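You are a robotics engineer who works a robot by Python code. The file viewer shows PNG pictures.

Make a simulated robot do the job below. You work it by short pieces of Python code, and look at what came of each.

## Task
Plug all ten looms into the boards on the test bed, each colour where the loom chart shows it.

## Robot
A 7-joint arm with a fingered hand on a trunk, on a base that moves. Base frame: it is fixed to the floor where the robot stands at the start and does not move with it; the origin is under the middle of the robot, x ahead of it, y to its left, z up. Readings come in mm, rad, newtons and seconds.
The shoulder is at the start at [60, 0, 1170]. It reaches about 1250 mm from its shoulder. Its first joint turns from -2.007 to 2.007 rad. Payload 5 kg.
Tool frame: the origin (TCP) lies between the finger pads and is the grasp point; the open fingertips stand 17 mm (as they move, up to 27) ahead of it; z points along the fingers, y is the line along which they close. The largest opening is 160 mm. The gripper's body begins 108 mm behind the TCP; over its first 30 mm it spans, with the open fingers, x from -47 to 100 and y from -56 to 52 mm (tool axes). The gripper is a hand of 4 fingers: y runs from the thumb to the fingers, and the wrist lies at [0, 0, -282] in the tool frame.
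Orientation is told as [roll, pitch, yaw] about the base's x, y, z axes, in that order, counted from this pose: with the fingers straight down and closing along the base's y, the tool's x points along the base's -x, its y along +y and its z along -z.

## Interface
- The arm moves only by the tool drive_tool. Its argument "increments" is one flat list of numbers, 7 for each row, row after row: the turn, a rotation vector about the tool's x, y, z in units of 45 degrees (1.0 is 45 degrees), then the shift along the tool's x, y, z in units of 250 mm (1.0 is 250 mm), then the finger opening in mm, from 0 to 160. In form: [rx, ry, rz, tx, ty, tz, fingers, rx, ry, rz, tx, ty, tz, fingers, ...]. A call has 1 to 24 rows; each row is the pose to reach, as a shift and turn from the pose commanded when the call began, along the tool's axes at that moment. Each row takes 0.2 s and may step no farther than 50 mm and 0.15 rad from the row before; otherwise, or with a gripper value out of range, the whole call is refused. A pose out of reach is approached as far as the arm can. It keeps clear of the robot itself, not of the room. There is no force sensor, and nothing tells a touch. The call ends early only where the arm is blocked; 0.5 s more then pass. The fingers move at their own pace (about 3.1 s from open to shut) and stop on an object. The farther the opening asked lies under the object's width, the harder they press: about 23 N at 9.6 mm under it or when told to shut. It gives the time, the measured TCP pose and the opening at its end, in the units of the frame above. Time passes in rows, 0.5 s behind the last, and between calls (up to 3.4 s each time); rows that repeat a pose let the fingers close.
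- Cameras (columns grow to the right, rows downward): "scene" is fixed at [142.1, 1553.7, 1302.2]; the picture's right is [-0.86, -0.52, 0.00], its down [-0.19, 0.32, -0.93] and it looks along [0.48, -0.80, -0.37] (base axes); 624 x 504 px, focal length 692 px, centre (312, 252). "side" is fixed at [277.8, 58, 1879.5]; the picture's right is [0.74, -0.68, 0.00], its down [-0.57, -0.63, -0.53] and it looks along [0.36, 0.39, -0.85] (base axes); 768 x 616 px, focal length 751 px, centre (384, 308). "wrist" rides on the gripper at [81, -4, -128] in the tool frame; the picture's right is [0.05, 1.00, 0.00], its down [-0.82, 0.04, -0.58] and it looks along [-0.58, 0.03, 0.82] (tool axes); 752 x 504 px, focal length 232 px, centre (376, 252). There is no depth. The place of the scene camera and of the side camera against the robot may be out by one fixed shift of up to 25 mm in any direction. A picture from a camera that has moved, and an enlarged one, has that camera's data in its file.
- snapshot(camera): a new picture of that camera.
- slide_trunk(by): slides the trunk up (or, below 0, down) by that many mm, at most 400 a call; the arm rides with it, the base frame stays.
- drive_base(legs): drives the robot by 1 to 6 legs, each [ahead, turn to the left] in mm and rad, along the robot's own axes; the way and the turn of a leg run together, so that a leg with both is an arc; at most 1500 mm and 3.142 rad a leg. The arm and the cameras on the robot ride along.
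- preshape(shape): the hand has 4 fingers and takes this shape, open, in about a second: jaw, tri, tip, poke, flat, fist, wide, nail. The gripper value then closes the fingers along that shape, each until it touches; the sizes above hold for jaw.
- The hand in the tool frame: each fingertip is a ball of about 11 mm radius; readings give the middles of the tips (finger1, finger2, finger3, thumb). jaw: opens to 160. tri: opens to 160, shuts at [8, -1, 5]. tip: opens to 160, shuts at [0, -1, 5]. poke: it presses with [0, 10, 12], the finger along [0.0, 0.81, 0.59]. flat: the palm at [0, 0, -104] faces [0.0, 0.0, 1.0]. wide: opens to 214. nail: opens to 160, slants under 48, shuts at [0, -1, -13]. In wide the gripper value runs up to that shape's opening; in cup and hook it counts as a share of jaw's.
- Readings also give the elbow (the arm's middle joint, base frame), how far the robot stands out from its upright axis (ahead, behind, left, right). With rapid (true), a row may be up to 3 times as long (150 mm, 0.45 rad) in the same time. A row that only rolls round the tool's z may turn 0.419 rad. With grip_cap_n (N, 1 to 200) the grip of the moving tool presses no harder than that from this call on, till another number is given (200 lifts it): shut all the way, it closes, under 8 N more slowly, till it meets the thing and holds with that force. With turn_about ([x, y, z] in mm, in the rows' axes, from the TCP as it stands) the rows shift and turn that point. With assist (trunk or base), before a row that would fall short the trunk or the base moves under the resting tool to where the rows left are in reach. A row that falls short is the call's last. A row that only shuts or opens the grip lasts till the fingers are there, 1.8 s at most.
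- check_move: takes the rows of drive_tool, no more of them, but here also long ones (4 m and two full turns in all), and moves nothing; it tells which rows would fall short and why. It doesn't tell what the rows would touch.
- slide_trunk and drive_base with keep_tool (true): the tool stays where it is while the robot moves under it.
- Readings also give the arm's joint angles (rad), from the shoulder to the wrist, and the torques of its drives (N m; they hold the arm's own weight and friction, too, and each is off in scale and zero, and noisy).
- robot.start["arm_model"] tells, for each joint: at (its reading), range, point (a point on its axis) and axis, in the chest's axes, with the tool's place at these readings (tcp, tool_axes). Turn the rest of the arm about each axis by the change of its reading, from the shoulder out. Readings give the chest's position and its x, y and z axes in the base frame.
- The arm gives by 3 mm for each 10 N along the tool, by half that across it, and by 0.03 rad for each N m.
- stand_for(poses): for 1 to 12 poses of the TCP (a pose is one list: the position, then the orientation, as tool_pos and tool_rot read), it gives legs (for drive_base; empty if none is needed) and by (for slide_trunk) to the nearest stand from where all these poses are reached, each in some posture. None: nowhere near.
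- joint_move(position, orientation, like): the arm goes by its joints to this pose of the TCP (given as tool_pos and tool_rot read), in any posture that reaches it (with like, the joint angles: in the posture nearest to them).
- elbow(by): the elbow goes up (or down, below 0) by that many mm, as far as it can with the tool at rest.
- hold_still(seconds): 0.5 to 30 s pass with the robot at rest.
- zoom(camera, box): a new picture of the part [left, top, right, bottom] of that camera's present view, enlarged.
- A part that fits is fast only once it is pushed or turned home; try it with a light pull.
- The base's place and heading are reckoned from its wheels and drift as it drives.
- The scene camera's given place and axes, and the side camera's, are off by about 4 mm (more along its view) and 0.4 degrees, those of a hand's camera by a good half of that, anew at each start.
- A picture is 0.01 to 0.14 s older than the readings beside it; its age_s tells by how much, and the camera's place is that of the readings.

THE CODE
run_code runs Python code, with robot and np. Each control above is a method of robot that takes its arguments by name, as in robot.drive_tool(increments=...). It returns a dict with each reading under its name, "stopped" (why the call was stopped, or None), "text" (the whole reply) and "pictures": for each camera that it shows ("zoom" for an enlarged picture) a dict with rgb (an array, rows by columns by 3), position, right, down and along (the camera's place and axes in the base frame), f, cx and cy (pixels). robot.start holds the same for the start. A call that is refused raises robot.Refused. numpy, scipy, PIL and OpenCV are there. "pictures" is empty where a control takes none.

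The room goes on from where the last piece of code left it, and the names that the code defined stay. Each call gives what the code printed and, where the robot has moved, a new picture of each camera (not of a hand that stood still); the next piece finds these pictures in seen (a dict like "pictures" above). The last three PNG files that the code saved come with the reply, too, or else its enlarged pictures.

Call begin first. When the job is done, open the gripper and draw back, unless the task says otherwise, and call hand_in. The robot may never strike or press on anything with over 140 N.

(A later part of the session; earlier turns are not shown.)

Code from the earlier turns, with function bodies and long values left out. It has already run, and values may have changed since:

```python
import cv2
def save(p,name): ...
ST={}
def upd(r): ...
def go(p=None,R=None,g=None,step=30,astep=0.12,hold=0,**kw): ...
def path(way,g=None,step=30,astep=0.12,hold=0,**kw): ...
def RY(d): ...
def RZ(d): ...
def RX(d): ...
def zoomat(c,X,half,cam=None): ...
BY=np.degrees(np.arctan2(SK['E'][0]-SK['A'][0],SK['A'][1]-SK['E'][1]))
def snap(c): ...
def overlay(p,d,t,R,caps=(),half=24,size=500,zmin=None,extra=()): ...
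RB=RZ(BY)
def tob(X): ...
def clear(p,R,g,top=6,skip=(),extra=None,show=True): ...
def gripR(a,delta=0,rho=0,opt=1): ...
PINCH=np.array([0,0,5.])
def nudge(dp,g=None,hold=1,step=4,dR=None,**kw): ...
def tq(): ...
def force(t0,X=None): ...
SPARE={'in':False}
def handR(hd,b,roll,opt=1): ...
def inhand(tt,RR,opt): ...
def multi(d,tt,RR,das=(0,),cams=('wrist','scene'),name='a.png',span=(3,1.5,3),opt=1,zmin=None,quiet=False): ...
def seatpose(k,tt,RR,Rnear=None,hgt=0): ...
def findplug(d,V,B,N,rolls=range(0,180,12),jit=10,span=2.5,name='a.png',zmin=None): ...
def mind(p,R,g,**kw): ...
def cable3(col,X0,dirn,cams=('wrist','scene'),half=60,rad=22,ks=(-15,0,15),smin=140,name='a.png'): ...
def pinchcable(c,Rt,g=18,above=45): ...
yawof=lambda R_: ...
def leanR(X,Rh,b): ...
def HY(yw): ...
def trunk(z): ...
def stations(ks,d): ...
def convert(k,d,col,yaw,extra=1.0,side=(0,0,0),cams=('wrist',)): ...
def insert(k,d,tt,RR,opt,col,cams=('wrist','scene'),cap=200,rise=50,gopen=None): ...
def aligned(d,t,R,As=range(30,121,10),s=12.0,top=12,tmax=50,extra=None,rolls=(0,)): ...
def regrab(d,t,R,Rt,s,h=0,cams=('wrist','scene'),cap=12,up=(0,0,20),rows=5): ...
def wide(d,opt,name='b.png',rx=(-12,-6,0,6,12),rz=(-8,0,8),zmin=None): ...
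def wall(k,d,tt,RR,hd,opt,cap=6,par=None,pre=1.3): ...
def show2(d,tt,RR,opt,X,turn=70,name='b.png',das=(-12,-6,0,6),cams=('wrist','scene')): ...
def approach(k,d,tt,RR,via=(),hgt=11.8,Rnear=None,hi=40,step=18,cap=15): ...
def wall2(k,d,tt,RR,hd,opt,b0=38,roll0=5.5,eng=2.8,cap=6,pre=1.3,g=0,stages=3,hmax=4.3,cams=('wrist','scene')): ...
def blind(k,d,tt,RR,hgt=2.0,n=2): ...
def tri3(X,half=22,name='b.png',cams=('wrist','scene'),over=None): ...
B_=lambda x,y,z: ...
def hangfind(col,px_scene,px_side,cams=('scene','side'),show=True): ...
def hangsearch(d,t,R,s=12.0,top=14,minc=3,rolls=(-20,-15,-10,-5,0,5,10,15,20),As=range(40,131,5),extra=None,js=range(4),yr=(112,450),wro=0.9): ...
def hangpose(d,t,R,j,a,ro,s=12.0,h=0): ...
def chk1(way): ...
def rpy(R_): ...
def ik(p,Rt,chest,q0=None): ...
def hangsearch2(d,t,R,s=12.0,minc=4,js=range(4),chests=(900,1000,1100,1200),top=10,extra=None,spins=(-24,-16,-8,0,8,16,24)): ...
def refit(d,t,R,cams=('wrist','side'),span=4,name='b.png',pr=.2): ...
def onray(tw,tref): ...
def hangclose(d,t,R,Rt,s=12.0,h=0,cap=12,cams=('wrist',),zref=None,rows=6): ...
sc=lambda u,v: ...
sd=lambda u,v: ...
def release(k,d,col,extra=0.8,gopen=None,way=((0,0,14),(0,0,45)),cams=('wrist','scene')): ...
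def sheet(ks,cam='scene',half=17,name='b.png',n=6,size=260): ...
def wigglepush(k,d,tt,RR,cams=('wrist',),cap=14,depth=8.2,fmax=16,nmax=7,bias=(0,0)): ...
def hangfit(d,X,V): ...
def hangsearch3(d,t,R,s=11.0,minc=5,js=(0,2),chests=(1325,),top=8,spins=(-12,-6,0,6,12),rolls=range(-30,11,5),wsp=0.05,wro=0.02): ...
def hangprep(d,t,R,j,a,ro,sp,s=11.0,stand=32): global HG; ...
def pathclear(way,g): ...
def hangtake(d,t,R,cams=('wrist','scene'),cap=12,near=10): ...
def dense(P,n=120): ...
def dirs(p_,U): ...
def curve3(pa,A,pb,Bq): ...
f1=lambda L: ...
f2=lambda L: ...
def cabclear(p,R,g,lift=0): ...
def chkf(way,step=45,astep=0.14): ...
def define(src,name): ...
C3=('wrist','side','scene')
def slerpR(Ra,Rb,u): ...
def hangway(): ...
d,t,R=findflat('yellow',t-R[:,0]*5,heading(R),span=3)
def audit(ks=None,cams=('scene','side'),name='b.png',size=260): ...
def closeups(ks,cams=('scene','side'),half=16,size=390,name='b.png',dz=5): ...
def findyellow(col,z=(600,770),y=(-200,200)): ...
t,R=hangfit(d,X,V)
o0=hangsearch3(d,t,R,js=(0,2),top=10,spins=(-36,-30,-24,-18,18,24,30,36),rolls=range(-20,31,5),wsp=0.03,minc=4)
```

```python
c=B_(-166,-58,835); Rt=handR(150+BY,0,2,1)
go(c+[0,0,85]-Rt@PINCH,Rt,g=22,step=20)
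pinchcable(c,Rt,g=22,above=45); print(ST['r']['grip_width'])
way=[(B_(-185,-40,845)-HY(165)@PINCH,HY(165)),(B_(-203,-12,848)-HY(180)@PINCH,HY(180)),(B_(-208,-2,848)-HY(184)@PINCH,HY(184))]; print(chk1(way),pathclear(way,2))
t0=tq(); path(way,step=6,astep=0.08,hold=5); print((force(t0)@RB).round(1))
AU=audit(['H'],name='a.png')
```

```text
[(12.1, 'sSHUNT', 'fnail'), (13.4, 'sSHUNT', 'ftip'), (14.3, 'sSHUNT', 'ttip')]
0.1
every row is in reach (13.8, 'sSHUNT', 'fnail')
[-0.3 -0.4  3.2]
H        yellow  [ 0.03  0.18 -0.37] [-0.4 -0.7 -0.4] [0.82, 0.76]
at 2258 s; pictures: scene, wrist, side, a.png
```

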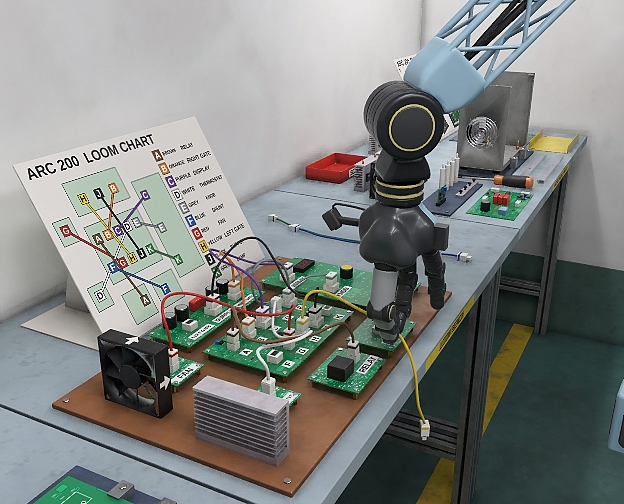

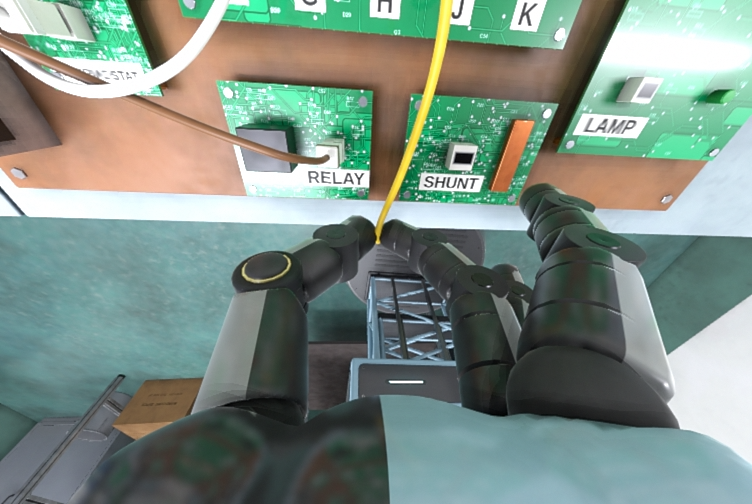

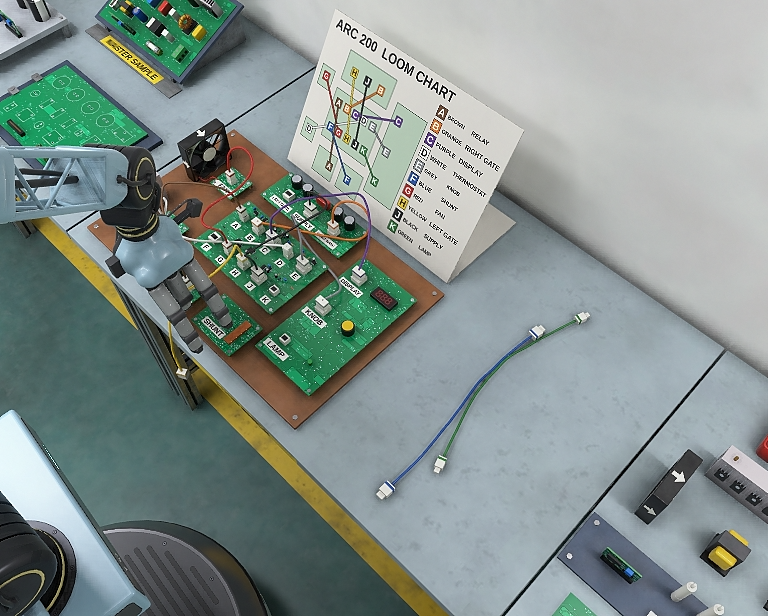

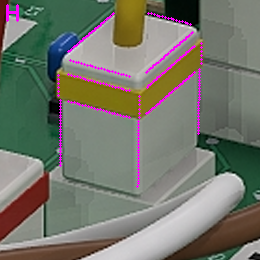

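```python
X,V=hangfind('yellow',(425,429),(181,372)); t,R=hangfit(d,X,V)
Xc=cable3('yellow',B_(-130,-20,860),RB@np.array([-1,0,0]),cams=('scene','side'),half=90,rad=30,ks=(-60,-50,-40,-25,-10,5,20,35),smin=120,name='b.png')
```

```text
[-255.99  -21.81  688.35]
bed [-254.64  -25.71  677.85] heading -25 slant 89 roll -55 [0.63, 0.74]
W axis at 121
[[ -70.     0.   852.     1.8]
 [ -80.    -6.5  872.5    1.9]
 [ -90.   -12.5  873.5    1.8]
 [-105.   -16.5  870.     1.8]
 [-120.   -17.   866.5    1.9]
 [-135.   -15.5  862.5    1.9]
 [-150.   -14.5  858.5   -5.6]
 [-165.    -6.5  858.    -5.5]]
at 2258 s; pictures: a.png, b.png
```

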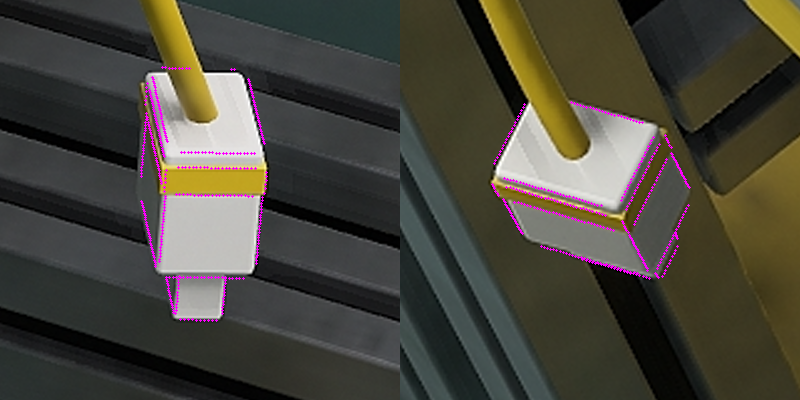

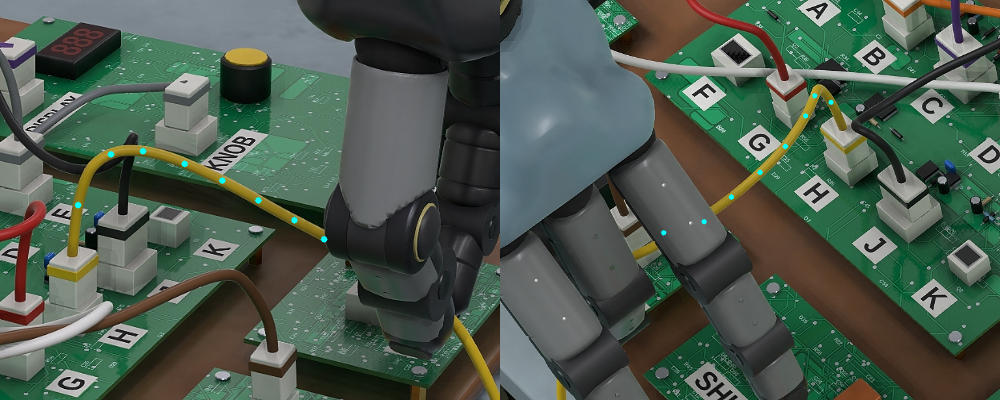

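```python
def feas(x,z,Wdeg,y=-10,spins=(0,-6,-12,-18),rolls=(0,-8,-16,-24),minc=4,s=10.5):
    t_=B_(x,y,z); R_=RZ(Wdeg+90)@RY(90); best=None
    for a_ in range(85,44,-5):
        for sp in spins:
            for ro in rolls:
                Rt=RZ(sp)@R_@gripR(a_,0,0,1)@RX(-ro-3); p=t_+[0,0,s]-Rt@PINCH; SPARE['in']=False; m=mind(p,Rt,d['W']+11)
                if m[0]<minc: continue
                SPARE['in']=True; m2=mind(p,Rt,d['W']-4)
                if m2[0]<minc: continue
                q0=np.array([-0.8,1.35,-0.1,2.2,0,-0.5,2.6-np.radians(yawof(Rt)-156)]); q,err=ik(p,Rt,1325,q0)
                if err<0.02 and q[3]<2.5 and abs(q[6])<2.95 and abs(q[5])<1.9: return (a_,sp,ro,round(yawof(Rt)),m[0],m2[0],q[3].round(2))
    return None
for Wd in (93.7,76):
    for z_ in (650,680,710):
        print(Wd,z_,[(x_,feas(x_,z_,Wd)) for x_ in (-255,-261,-268)])
SPARE['in']=True
```

```text
93.7 650 [(-255, (70, -12, -8, 172, 10.3, 9.7, np.float64(2.2))), (-261, (75, -12, -8, 172, 5.2, 5.2, np.float64(2.19))), (-268, (80, -18, -24, 166, 6.9, 6.9, np.float64(2.23)))]
93.7 680 [(-255, (70, -18, -24, 166, 5.7, 7.7, np.float64(2.3))), (-261, (75, -12, -8, 172, 4.8, 5.9, np.float64(2.25))), (-268, (85, -12, -16, 172, 4.0, 4.3, np.float64(2.24)))]
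93.7 710 [(-255, None), (-261, (70, -18, -24, 166, 4.7, 6.2, np.float64(2.36))), (-268, (85, -12, -16, 172, 5.1, 4.2, np.float64(2.29)))]
76 650 [(-255, (70, 0, -8, 166, 6.4, 8.0, np.float64(2.19))), (-261, (75, 0, -8, 166, 4.7, 4.7, np.float64(2.19))), (-268, (80, 0, -24, 166, 6.6, 6.6, np.float64(2.23)))]
76 680 [(-255, (70, 0, -24, 166, 5.9, 7.8, np.float64(2.3))), (-261, (75, 0, -24, 166, 7.8, 9.5, np.float64(2.29))), (-268, (80, 0, -16, 166, 5.0, 6.9, np.float64(2.27)))]
76 710 [(-255, None), (-261, (70, 0, -24, 166, 4.8, 6.3, np.float64(2.36))), (-268, (80, 0, -16, 166, 4.5, 6.5, np.float64(2.32)))]
at 2258 s; pictures: none, as the robot has not moved
```

```python
Rv=HY(184); way=[(B_(-206,-4,885)-Rv@PINCH,Rv),(B_(-198,-4,915)-Rv@PINCH,Rv),(B_(-184,-4,915)-Rv@PINCH,Rv)]; print(chk1(way))
path(way,step=5,hold=8)
V=[zoomat(c,B_(-250,-20,750),45) for c in ('scene','side')]; save(np.hstack([cv2.resize(p['rgb'],(624,504)) for p in V]),'b.png')
```

```text
every row is in reach
at 2263 s; pictures: scene, wrist, side, b.png
```

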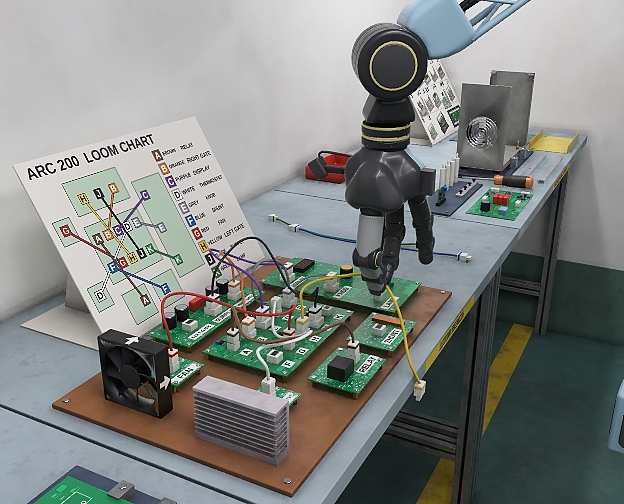

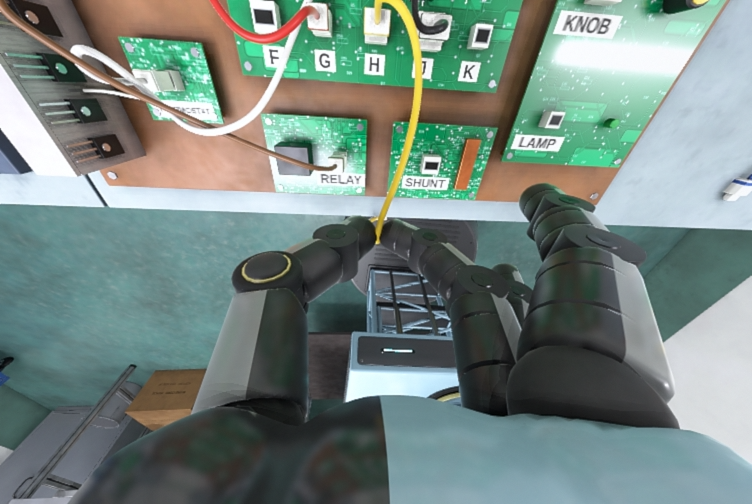

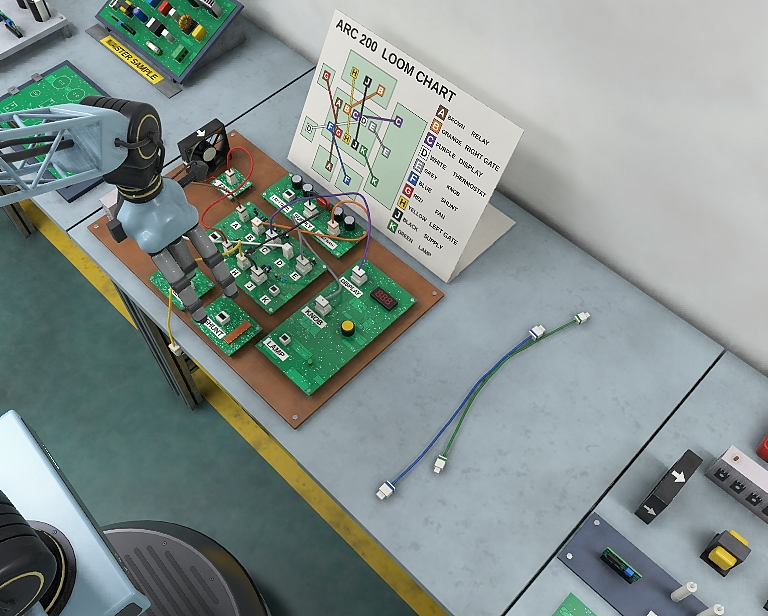

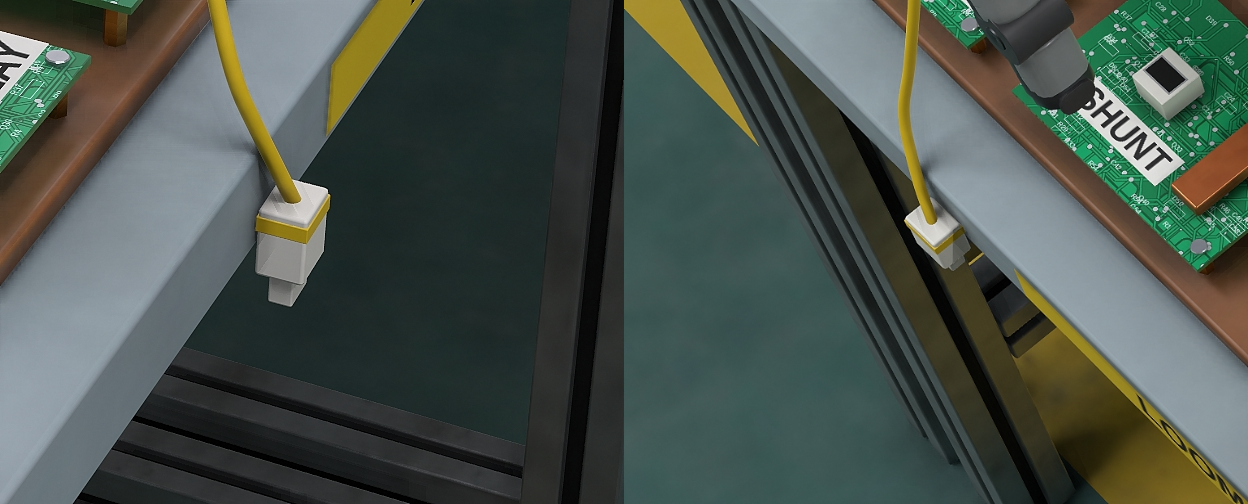

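```python
way=[(B_(-203,-4,905)-Rv@PINCH,Rv),(B_(-208,-4,870)-Rv@PINCH,Rv),(B_(-210,-4,836)-Rv@PINCH,Rv)]; print(chk1(way),pathclear(way,2))
path(way,step=5,hold=3); nudge([0,0,0],g=20,hold=5,grip_cap_n=200); SPARE['in']=False
path([(ST['p']+[0,0,45],Rv),(B_(-190,-60,930),Rv),(B_(-170,-190,950),Rv)],step=14,hold=2); upd(robot.hold_still(seconds=2.0))
AU=audit(['H','RELAY'],name=None)
```

```text
every row is in reach (19.3, 'relb', 'tnail')
H        yellow  [-0.25  0.64  0.05] [-0.8 -1.2 -1.4] [0.86, 0.32]
RELAY    brown   [-0.1  -0.04 -0.93] [-1.3  3.7  1.3] [0.69, 0.56]
at 2276 s; pictures: scene, wrist, side, 5824_zoom.png, 5825_zoom.png, 5826_zoom.png
```

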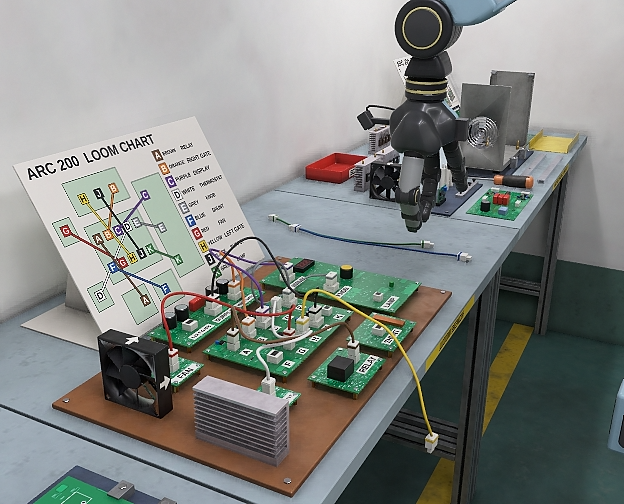

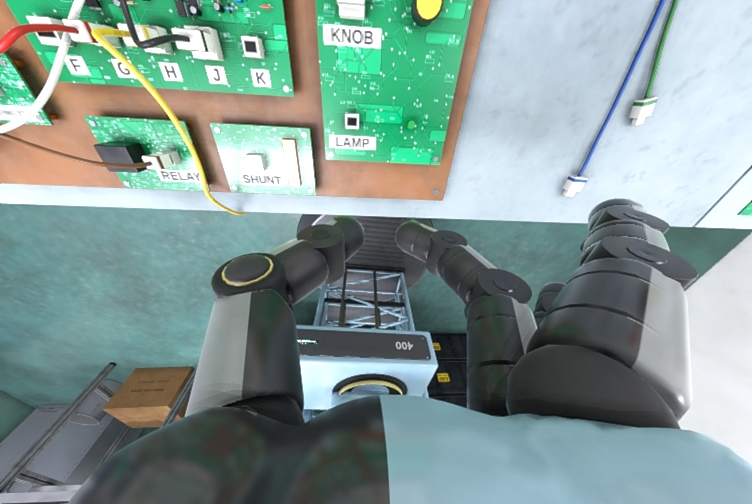

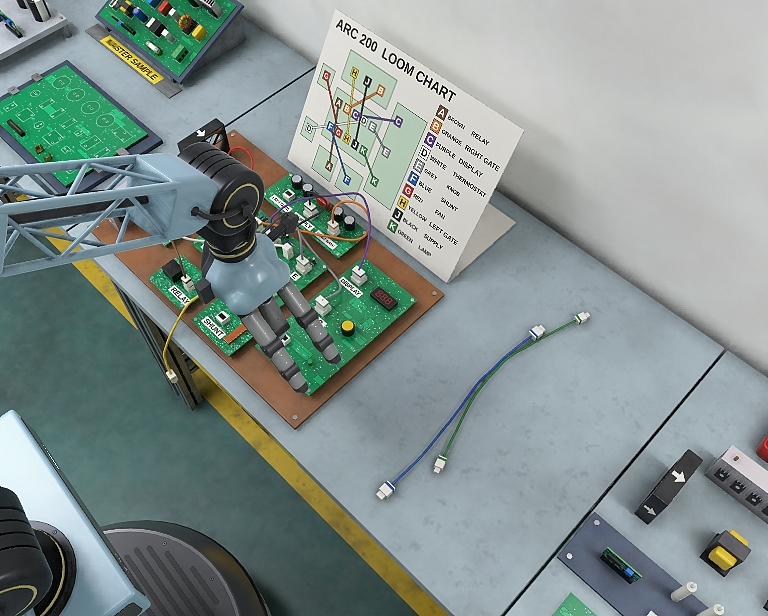

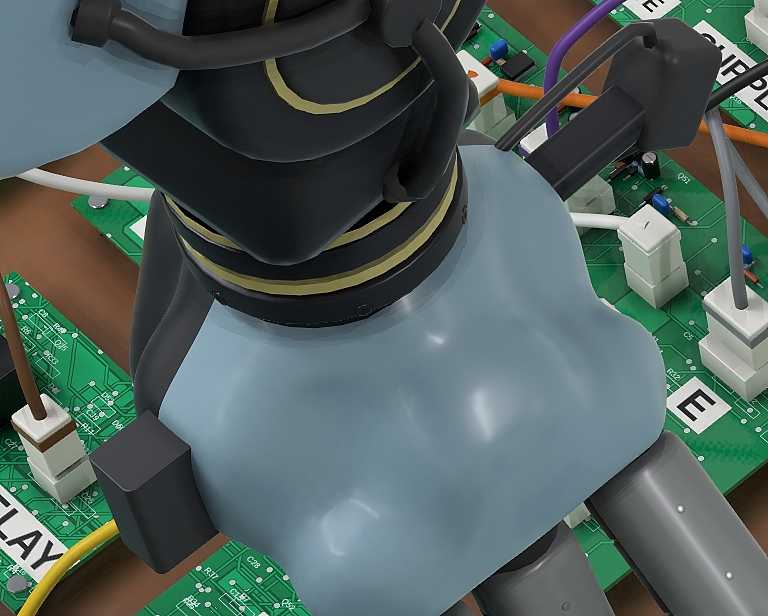

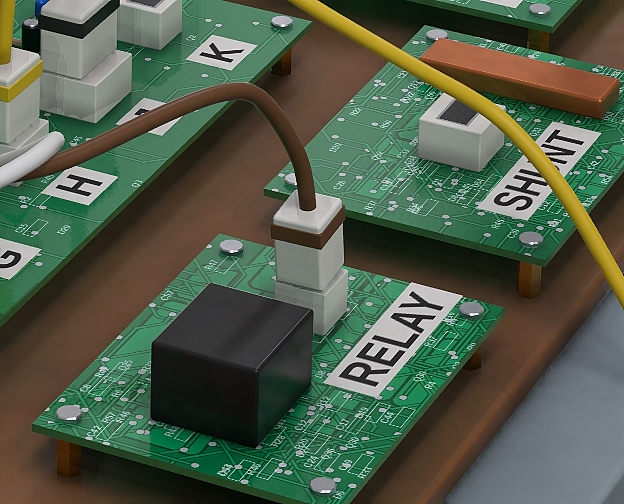

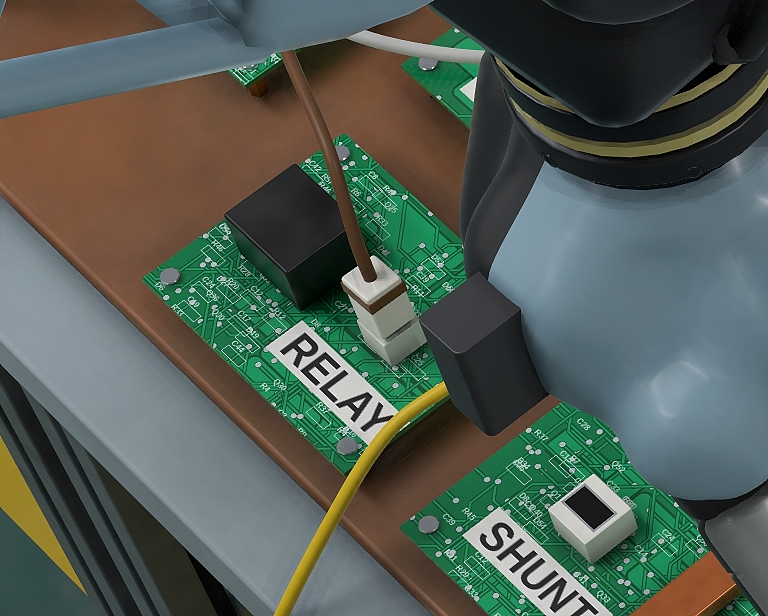

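```python
X,V=hangfind('yellow',(431,441),(171,376)); t,R=hangfit(d,X,V); print(tob(t),R[:,0]@RB)
print('w'); o0=hangsearch3(d,t,R,js=(0,2),top=8,spins=(-18,-12,-6,0,6,12,18),wsp=0.03,minc=5,s=11.5)
```

```text
[-270.72  -10.23  679.79]
bed [-270.21  -11.81  669.92] heading 22 slant 90 roll 27 [0.81, 0.71]
W axis at 85
[-270.21  -11.81  669.92] [ 0.  0. -1.]
w
(10.0, 2, 'w', 80, 0, 0, 'yaw 175 tilt 11', (9.7, 'table', 'spp30')) [(1325, [-0.92, 1.34, -0.2, 2.19, -0.04, -0.44, 2.57])]
(10.5, 2, 'w', 80, -5, 0, 'yaw 175 tilt 10', (9.1, 'table', 'spp30')) [(1325, [-0.88, 1.35, -0.2, 2.22, -0.14, -0.56, 2.61])]
(10.5, 2, 'w', 80, 5, 0, 'yaw 175 tilt 13', (9.6, 'table', 'spp30')) [(1325, [-0.96, 1.33, -0.2, 2.15, 0.1, -0.32, 2.48])]
(11.6, 2, 'w', 80, -5, 6, 'yaw 169 tilt 10', (5.1, 'table', 'tprox')) [(1325, [-0.89, 1.35, -0.2, 2.21, -0.11, -0.54, 2.71])]
(12.0, 2, 'w', 80, -10, 0, 'yaw 175 tilt 12', (8.6, 'table', 'spp30')) [(1325, [-0.83, 1.36, -0.2, 2.24, -0.22, -0.68, 2.63])]
(12.0, 2, 'w', 80, 10, 0, 'yaw 175 tilt 16', (7.1, 'table', 'palm25')) [(1325, [-1.0, 1.33, -0.2, 2.11, 0.36, -0.21, 2.26])]
(13.1, 2, 'w', 80, -10, 6, 'yaw 169 tilt 12', (7.3, 'table', 'tprox')) [(1325, [-0.85, 1.36, -0.2, 2.24, -0.18, -0.67, 2.72])]
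(14.1, 2, 'w', 85, -20, 6, 'yaw 169 tilt 18', (5.5, 'shb', 'cam')) [(1325, [-0.7, 1.39, -0.2, 2.24, -0.44, -0.83, 2.78])]
at 2276 s; pictures: b.png, a.png
```

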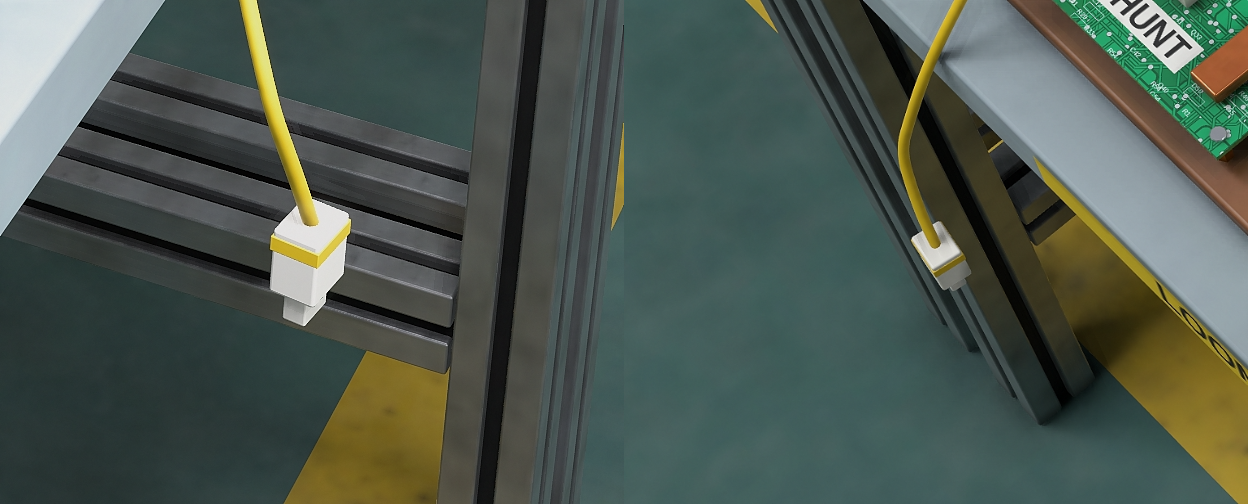

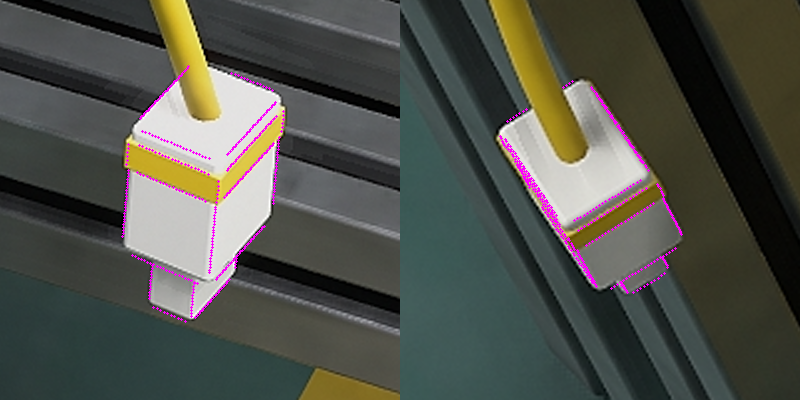

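```python
HG=hangprep(d,t,R,2,81,-3,0,s=12.5)
go(B_(-215,-130,905),HY(176),step=25,g=d['W']+12); trunk(1200); trunk(1330)
way=hangway(); g=HG['dd']['W']+12
path(way[:2],g=g,step=22); go(*way[2],step=14,hold=4); print(ST['q'])
t2,R2,of,q=refit(d,t,R,cams=('wrist','scene','side'),name='a.png'); print(tob(t2),q)
```

```text
[(8.2, 'table', 'spp30'), (10.0, 'table', 'tprox')]
back [-0.99  0.15  0.  ] yaw 175.047072409903
trunk None 1195.8 [-0.14  0.48  0.16  2.43 -0.44  0.28  2.34]
trunk None 1332.8 [-0.36  0.81 -0.07  2.37 -0.49 -0.02  2.43]
every row is in reach (34.5, 'shb', 'cam')
[-0.91  1.37 -0.15  2.22 -0.05 -0.54  2.57]
moved [ 0.17 -0.17  0.1 ] [0.56, 0.78, 0.98] [-0.4   0.3  -0.33] turn [-0.5  0.1 -0.5]
[-270.06  -11.99  670.02] [0.56, 0.78, 0.98]
at 2289 s; pictures: scene, wrist, side, a.png
```

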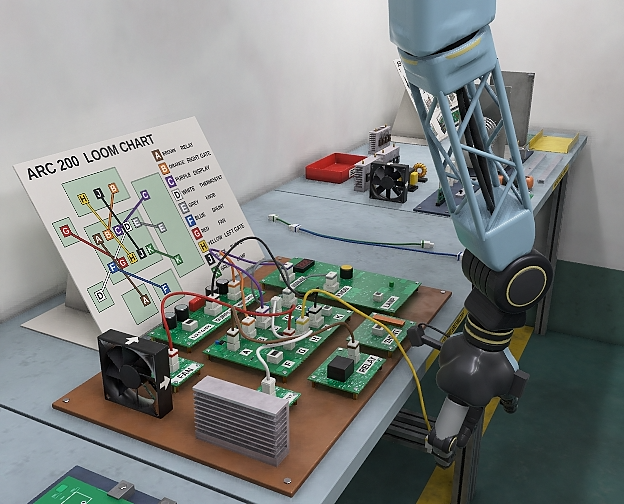

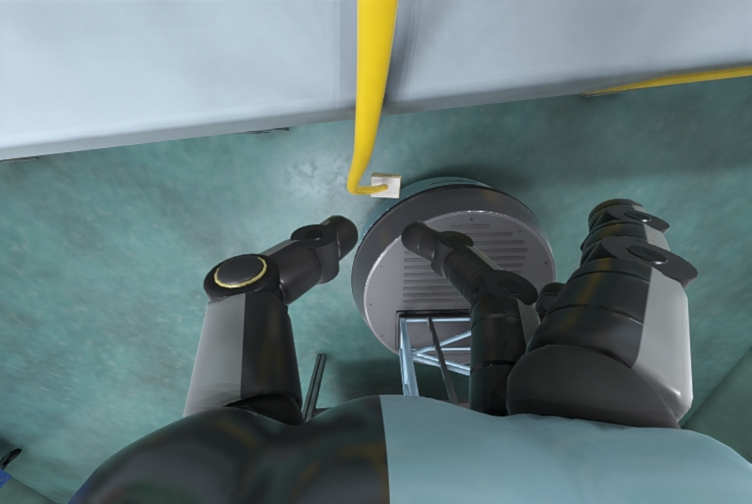

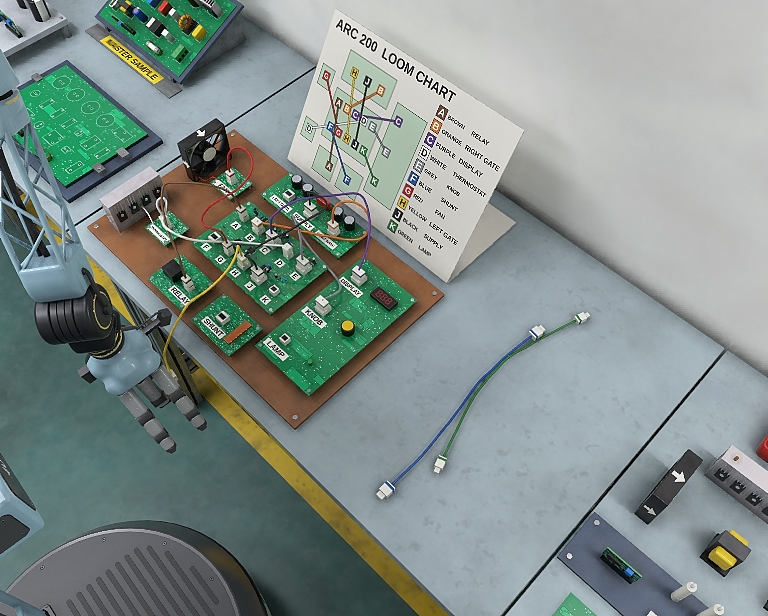

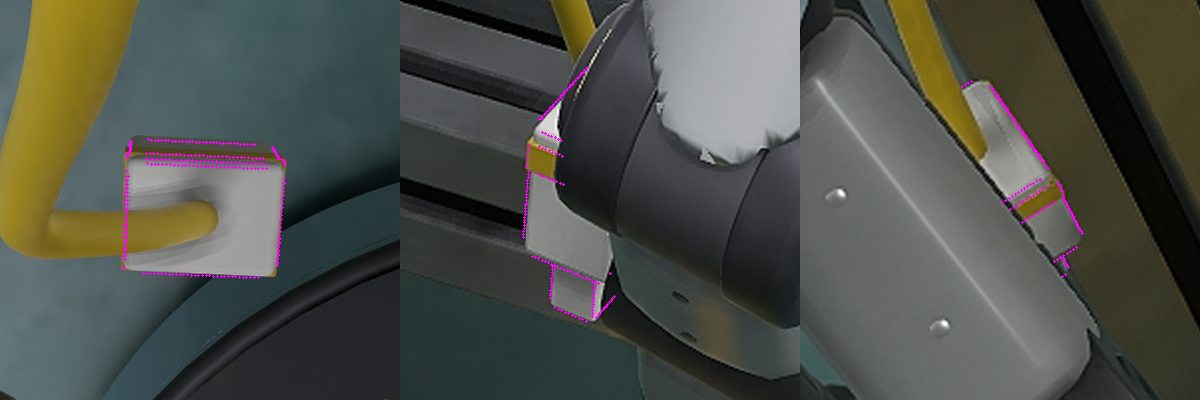

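```python
Rt,back,s=HG['Rt'],HG['back'],HG['s']
t2,R2,of,q=refit(d,t,R,cams=C3,name='a.png')
w=snap('wrist'); e=t2+of-R2[:,0]*s-(w['tp']+w['tR']@PINCH); go(ST['p']+e+back*5,Rt,step=6,hold=5)
t3,R3,of,q=refit(d,t2,R2,cams=C3,span=3.5,name='a.png')
w=snap('wrist'); e=t3+of-R3[:,0]*s-(w['tp']+w['tR']@PINCH); print('to go',e@Rt,q)
```

```text
moved [ 0.17 -0.16  0.1 ] [0.56, 0.95, 0.78] [-0.39  0.31 -0.33] turn [-0.4  0.1 -0.5]
moved [-2.4   0.29  2.59] [0.26, 0.4, 0.33] [-0.03 -0.48 -0.03] turn [ 0.4  4.4 -0.3]
to go [ 4.3   0.09 -3.63] [0.26, 0.4, 0.33]
at 2291 s; pictures: scene, wrist, side, a.png
```

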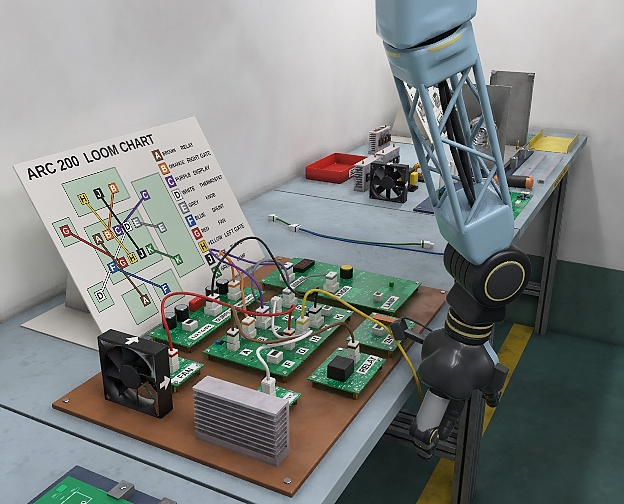

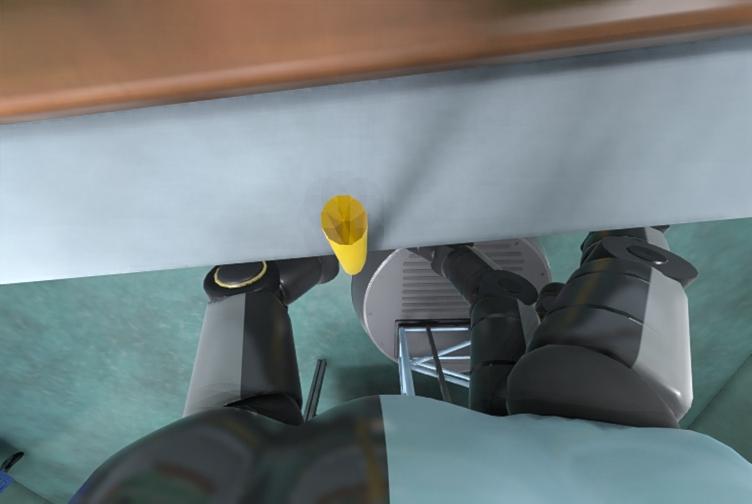

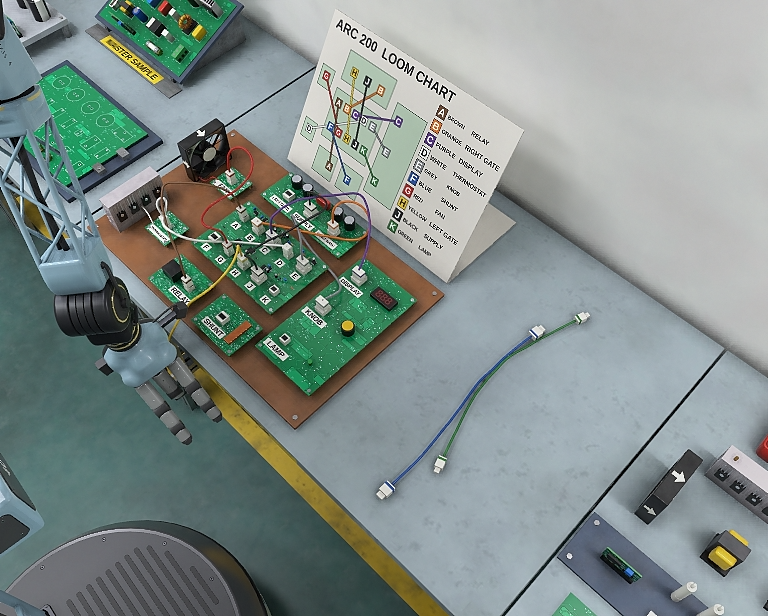

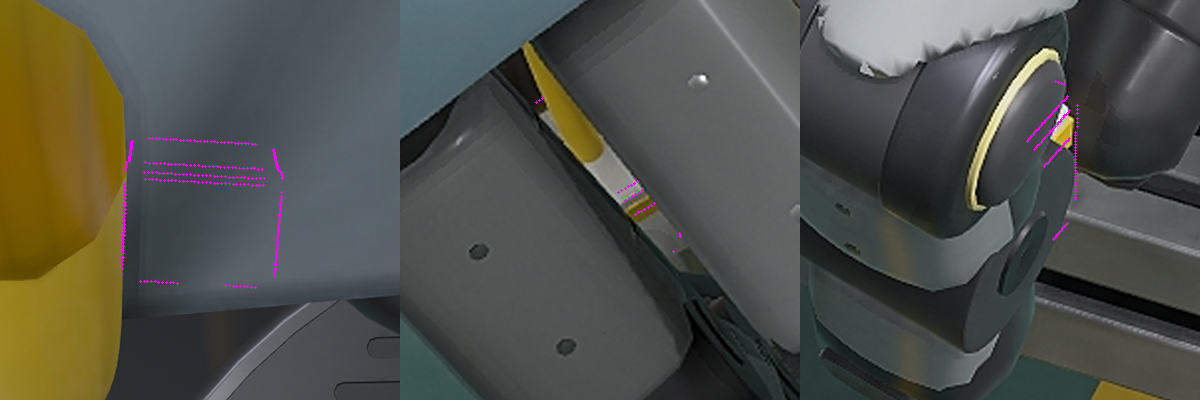

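```python
V=[zoomat(c,t2-R2[:,0]*5,30) for c in ('scene','side')]; save(np.hstack([overlay(p_,d,t2,R2,size=400,half=24) for p_ in V]),'a.png')
go(ST['p']-back*5,Rt,step=5,hold=3)
nudge([0,0,0],g=0,hold=8,grip_cap_n=12); SPARE['in']=True; ft=ST['r']['fingertips']; print('closed',ST['r']['grip_width'],'tips %.1f'%(ft[1][1]-ft[3][1]))
G=gripR(HG['a'],0,0,1)@RX(-3); RR=G.T; tt=PINCH+RR@[s,0,0]
nudge(RB@[-25,0,35],step=8,hold=1,g=d['W']-8)
multi(d,tt,RR,das=(-8,0,8),cams=('wrist','scene'),name='b.png',span=(3,2.5,3),opt=1)
```

```text
closed 14.5 tips 35.0
bed [-297.8   -10.52  701.16] n [-0.1   0.02 -0.99] [0.26, 0.39] a=74.7 pinch [-15.56   2.09  -1.36] y [-0.01  1.    0.01] g 14.5
at 2297 s; pictures: scene, wrist, side, a.png, b.png
```

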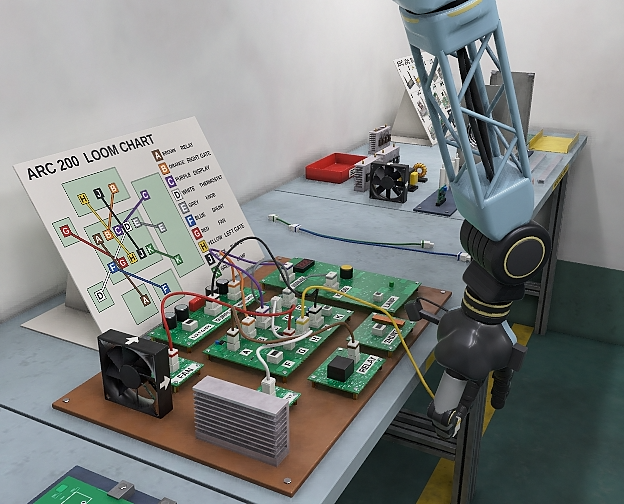

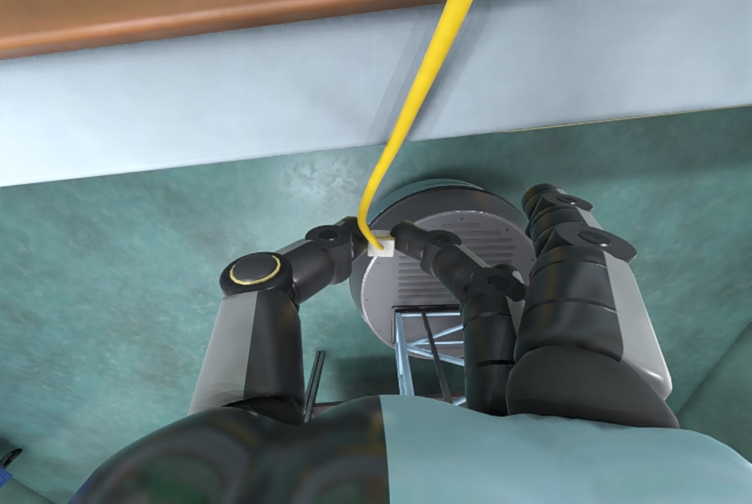

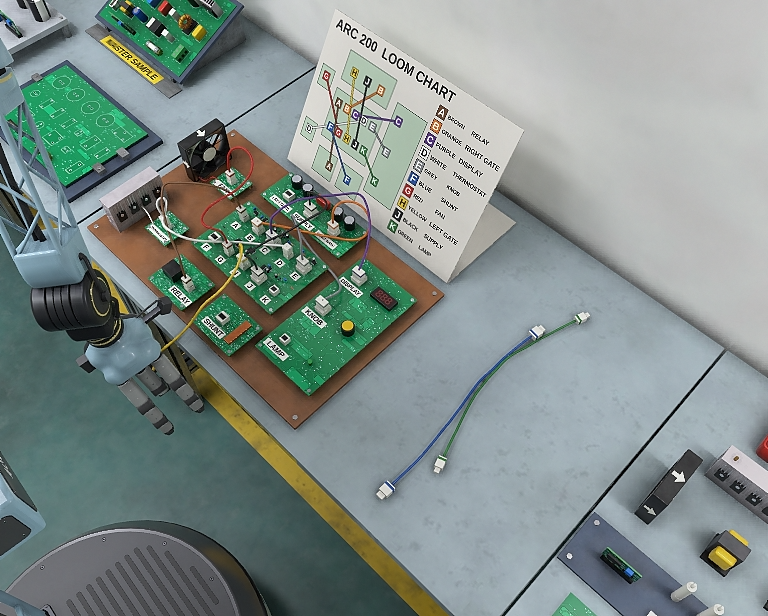

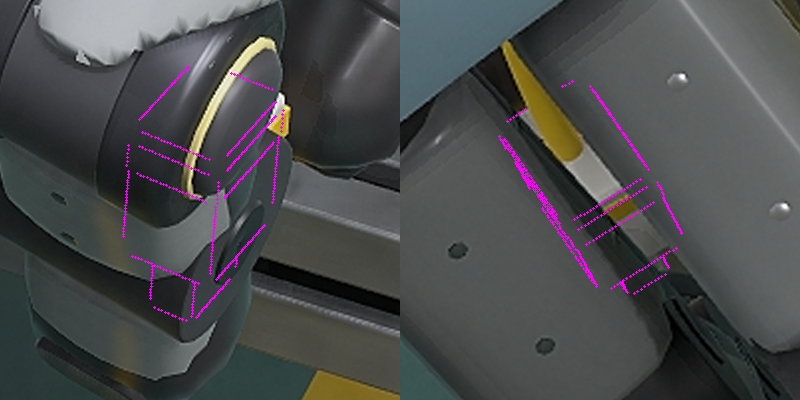

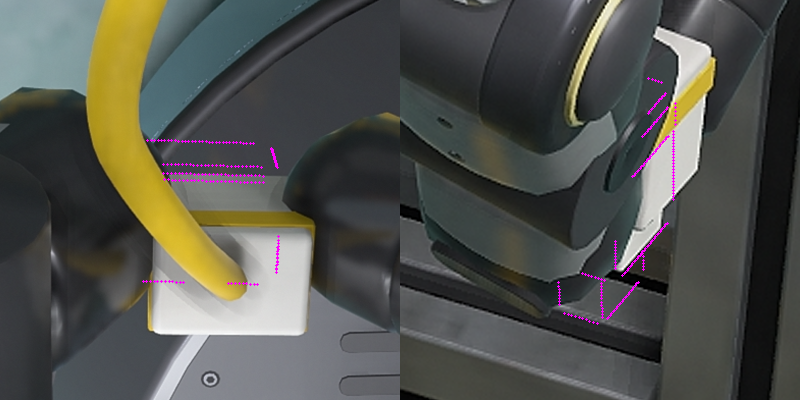

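```python
tt0=PINCH+RR@[10,0,4.0]
tt,RR=multi(d,tt0,RR,das=(-8,0,8),cams=('wrist','scene'),name='b.png',span=(4,2.5,4),opt=1)
tt,RR=wide(d,1,'b.png',rx=(-7,0,7),rz=(-8,0,8)); print(inhand(tt,RR,1),ST['r']['fingertips'])
```

```text
bed [-299.71  -12.99  707.36] n [ 0.01  0.02 -1.  ] [0.68, 0.87] a=80.7 pinch [-9.02 -0.8  -4.37] y [-0.03  1.    0.01] g 14.5
[(-2.5, [0.8, 0.34]), (-0.0, [0.73, 0.85]), (0.1, [0.67, 0.87]), (0.1, [0.69, 0.84]), (2.6, [0.71, 0.26])]
a 81 s 8.9 h -4.3 y [-0.04  1.    0.01] [0.73, 0.85]
(np.float64(80.70189731230977), array([-8.89, -0.77, -4.32])) [[30.5, 95.9, 5.4], [0.1, 16.6, 5.8], [-29.8, 94.9, 4.5], [-0.1, -18.4, 3.3]]
at 2297 s; pictures: b.png
```

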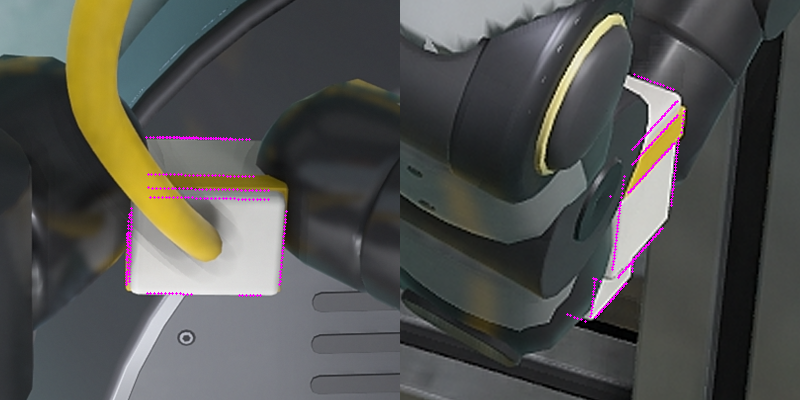

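```python
t_,R_=ST['plug']; P_hang=ST['p']+(t2-t_); print((P_hang-ST['p'])@RB); clear(P_hang,Rt,12,top=2)
Pn=P_hang+R_[:,2]*4.3+[0,0,3.3]; print((Pn-P_hang)@RB)
go(P_hang+R_[:,2]*1.0,Rt,step=6,hold=2)
nudge([0,0,0],g=d['W']+5,hold=4); go(Pn,Rt,step=3,hold=4)
nudge([0,0,0],g=0,hold=7,grip_cap_n=12); SPARE['in']=True; ft=ST['r']['fingertips']; print('closed',ST['r']['grip_width'],'tips %.1f'%(ft[1][1]-ft[3][1]))
nudge(RB@[-22,0,33],step=8,hold=1,g=d['W']-8)
tt,RR=multi(d,PINCH+RR@[11,0,1.5],RR,das=(-8,0,8),cams=('wrist','scene'),name='b.png',span=(4,2.5,4),opt=1)
tt,RR=wide(d,1,'b.png',rx=(-7,0,7),rz=(-8,0,8)); print(inhand(tt,RR,1))
```

```text
[ 29.64   0.87 -37.42]
[(-0.2, 'table', 'spp30'), (2.5, 'table', 'sp30')]
[-4.26  0.61  3.29]
closed 14.4 tips 34.8
bed [-295.98   -9.09  706.45] n [-0.02  0.09 -1.  ] [0.77, 0.89] a=78.7 pinch [-8.64  1.21 -5.39] y [-0.08  0.97  0.23] g 14.4
[(-2.6, [0.77, 0.36]), (-0.1, [0.74, 0.87]), (-0.0, [0.77, 0.88]), (0.0, [0.76, 0.86]), (3.3, [0.4, 0.52])]
a 79 s 8.5 h -5.4 y [-0.09  0.97  0.23] [0.77, 0.88]
(np.float64(78.69385982249331), array([-8.55,  1.26, -5.38]))
at 2306 s; pictures: scene, wrist, side, b.png
```

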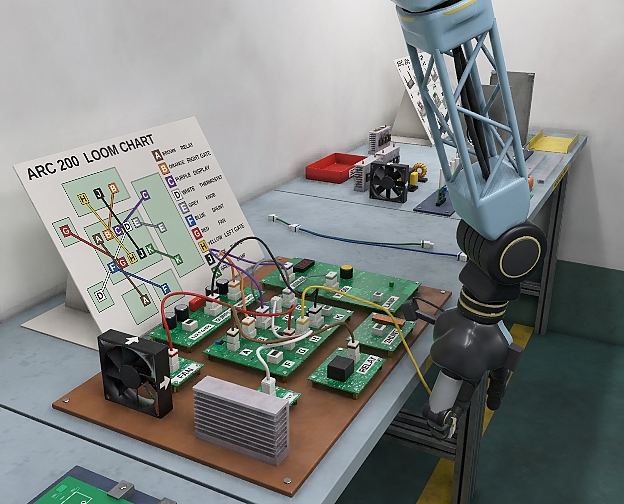

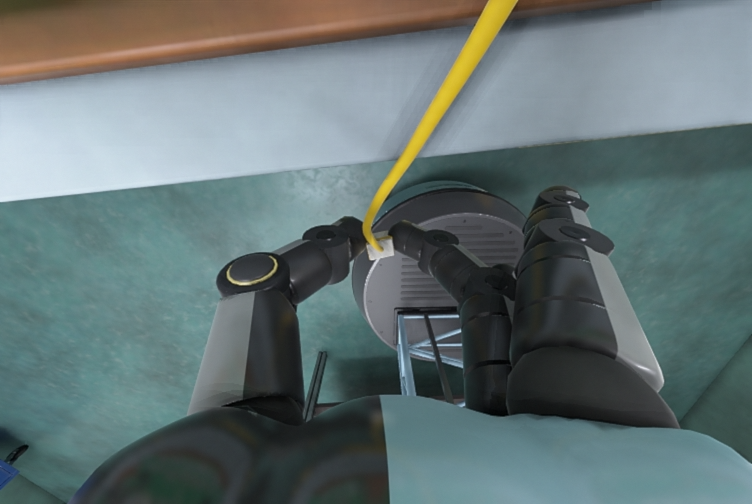

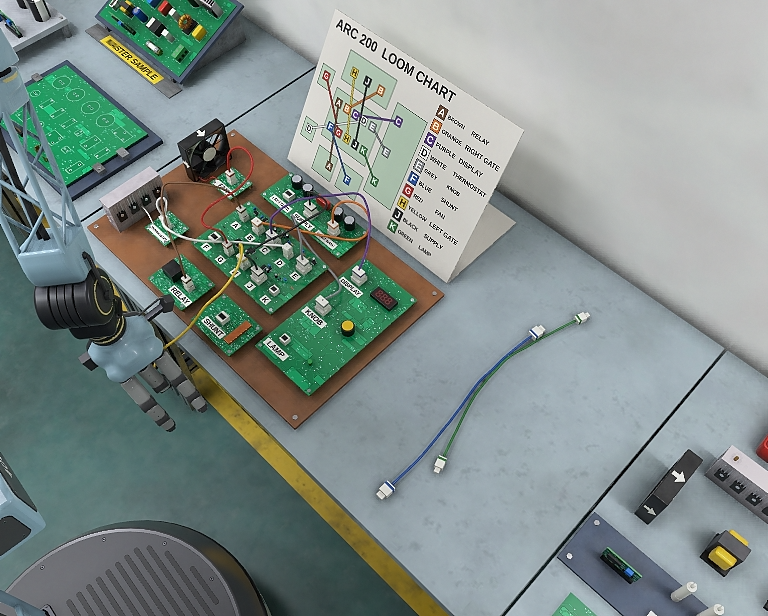

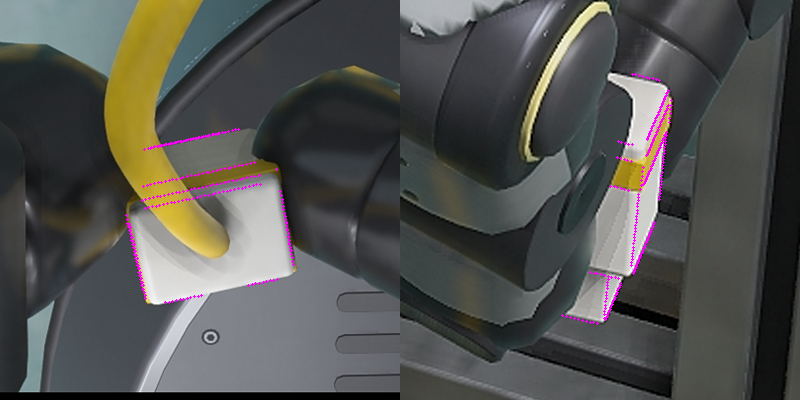

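```python
go(Pn+RB@[-6,0,3],Rt,step=6,hold=2); nudge([0,0,0],g=d['W']+13,hold=4); SPARE['in']=False
nudge(RB@[-42,0,0],step=8,hold=8)
V=[zoomat(c_,t2,30) for c_ in ('wrist','scene','side')]
t,R=findplug(d,V,t2+[0,0,18],t2-[0,0,8],jit=0,span=8); print(tob(t),'W',np.degrees(np.arctan2(R[1,1],R[0,1])))
for a_ in (70,75):
    RR_=(gripR(a_,0,0,1)@RX(-3)).T; tt_=PINCH+RR_@[12,0,0]
    pe,Re=seatpose('LGATE',tt_,RR_,Rnear=HY(364),hgt=-0.5); SPARE['in']=True; clear(pe,Re,12,skip=('sLGATE',),top=4); SPARE['in']=False; clear(pe,Re,d['W']+6,skip=('sLGATE',),top=4)
```

```text
Traceback (most recent call last):
  File "code67", line 9, in findplug
    st=coarse(V,d,cands,grid((span,0.8),(span,0.8),(span,0.8)),caps,zmin,top=5)
  File "code60", line 11, in coarse
    v,sil=visible(p,d,E,t,R,caps,zmin); v&=sil|((E[:,0]==2)&(E[:,1]!=0)); Ei=E[v]
          ~~~~~~~^^^^^^^^^^^^^^^^^^^^^
  File "code18", line 37, in visible
    for a,b,r in list(caps)+[(t-R[:,0]*(d['L']+1.5),t-R[:,0]*(d['L']+14),2.2)]: v&=~hit_caps(p['position'],Pw,a,b,r)
                                                                                    ~~~~~~~~^^^^^^^^^^^^^^^^^^^^^^^^
  File "code18", line 30, in hit_caps
    for s in np.linspace(0,1,max(2,int(np.linalg.norm(b-a)/(0.4*r))+1)):
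                                   ~~~^^^^^^^^^^^^^^^^^^^^^^^^^^^^^
ValueError: cannot convert float NaN to integer
at 2313 s; pictures: scene, wrist, side, 5880_zoom.png, 5881_zoom.png, 5882_zoom.png
```

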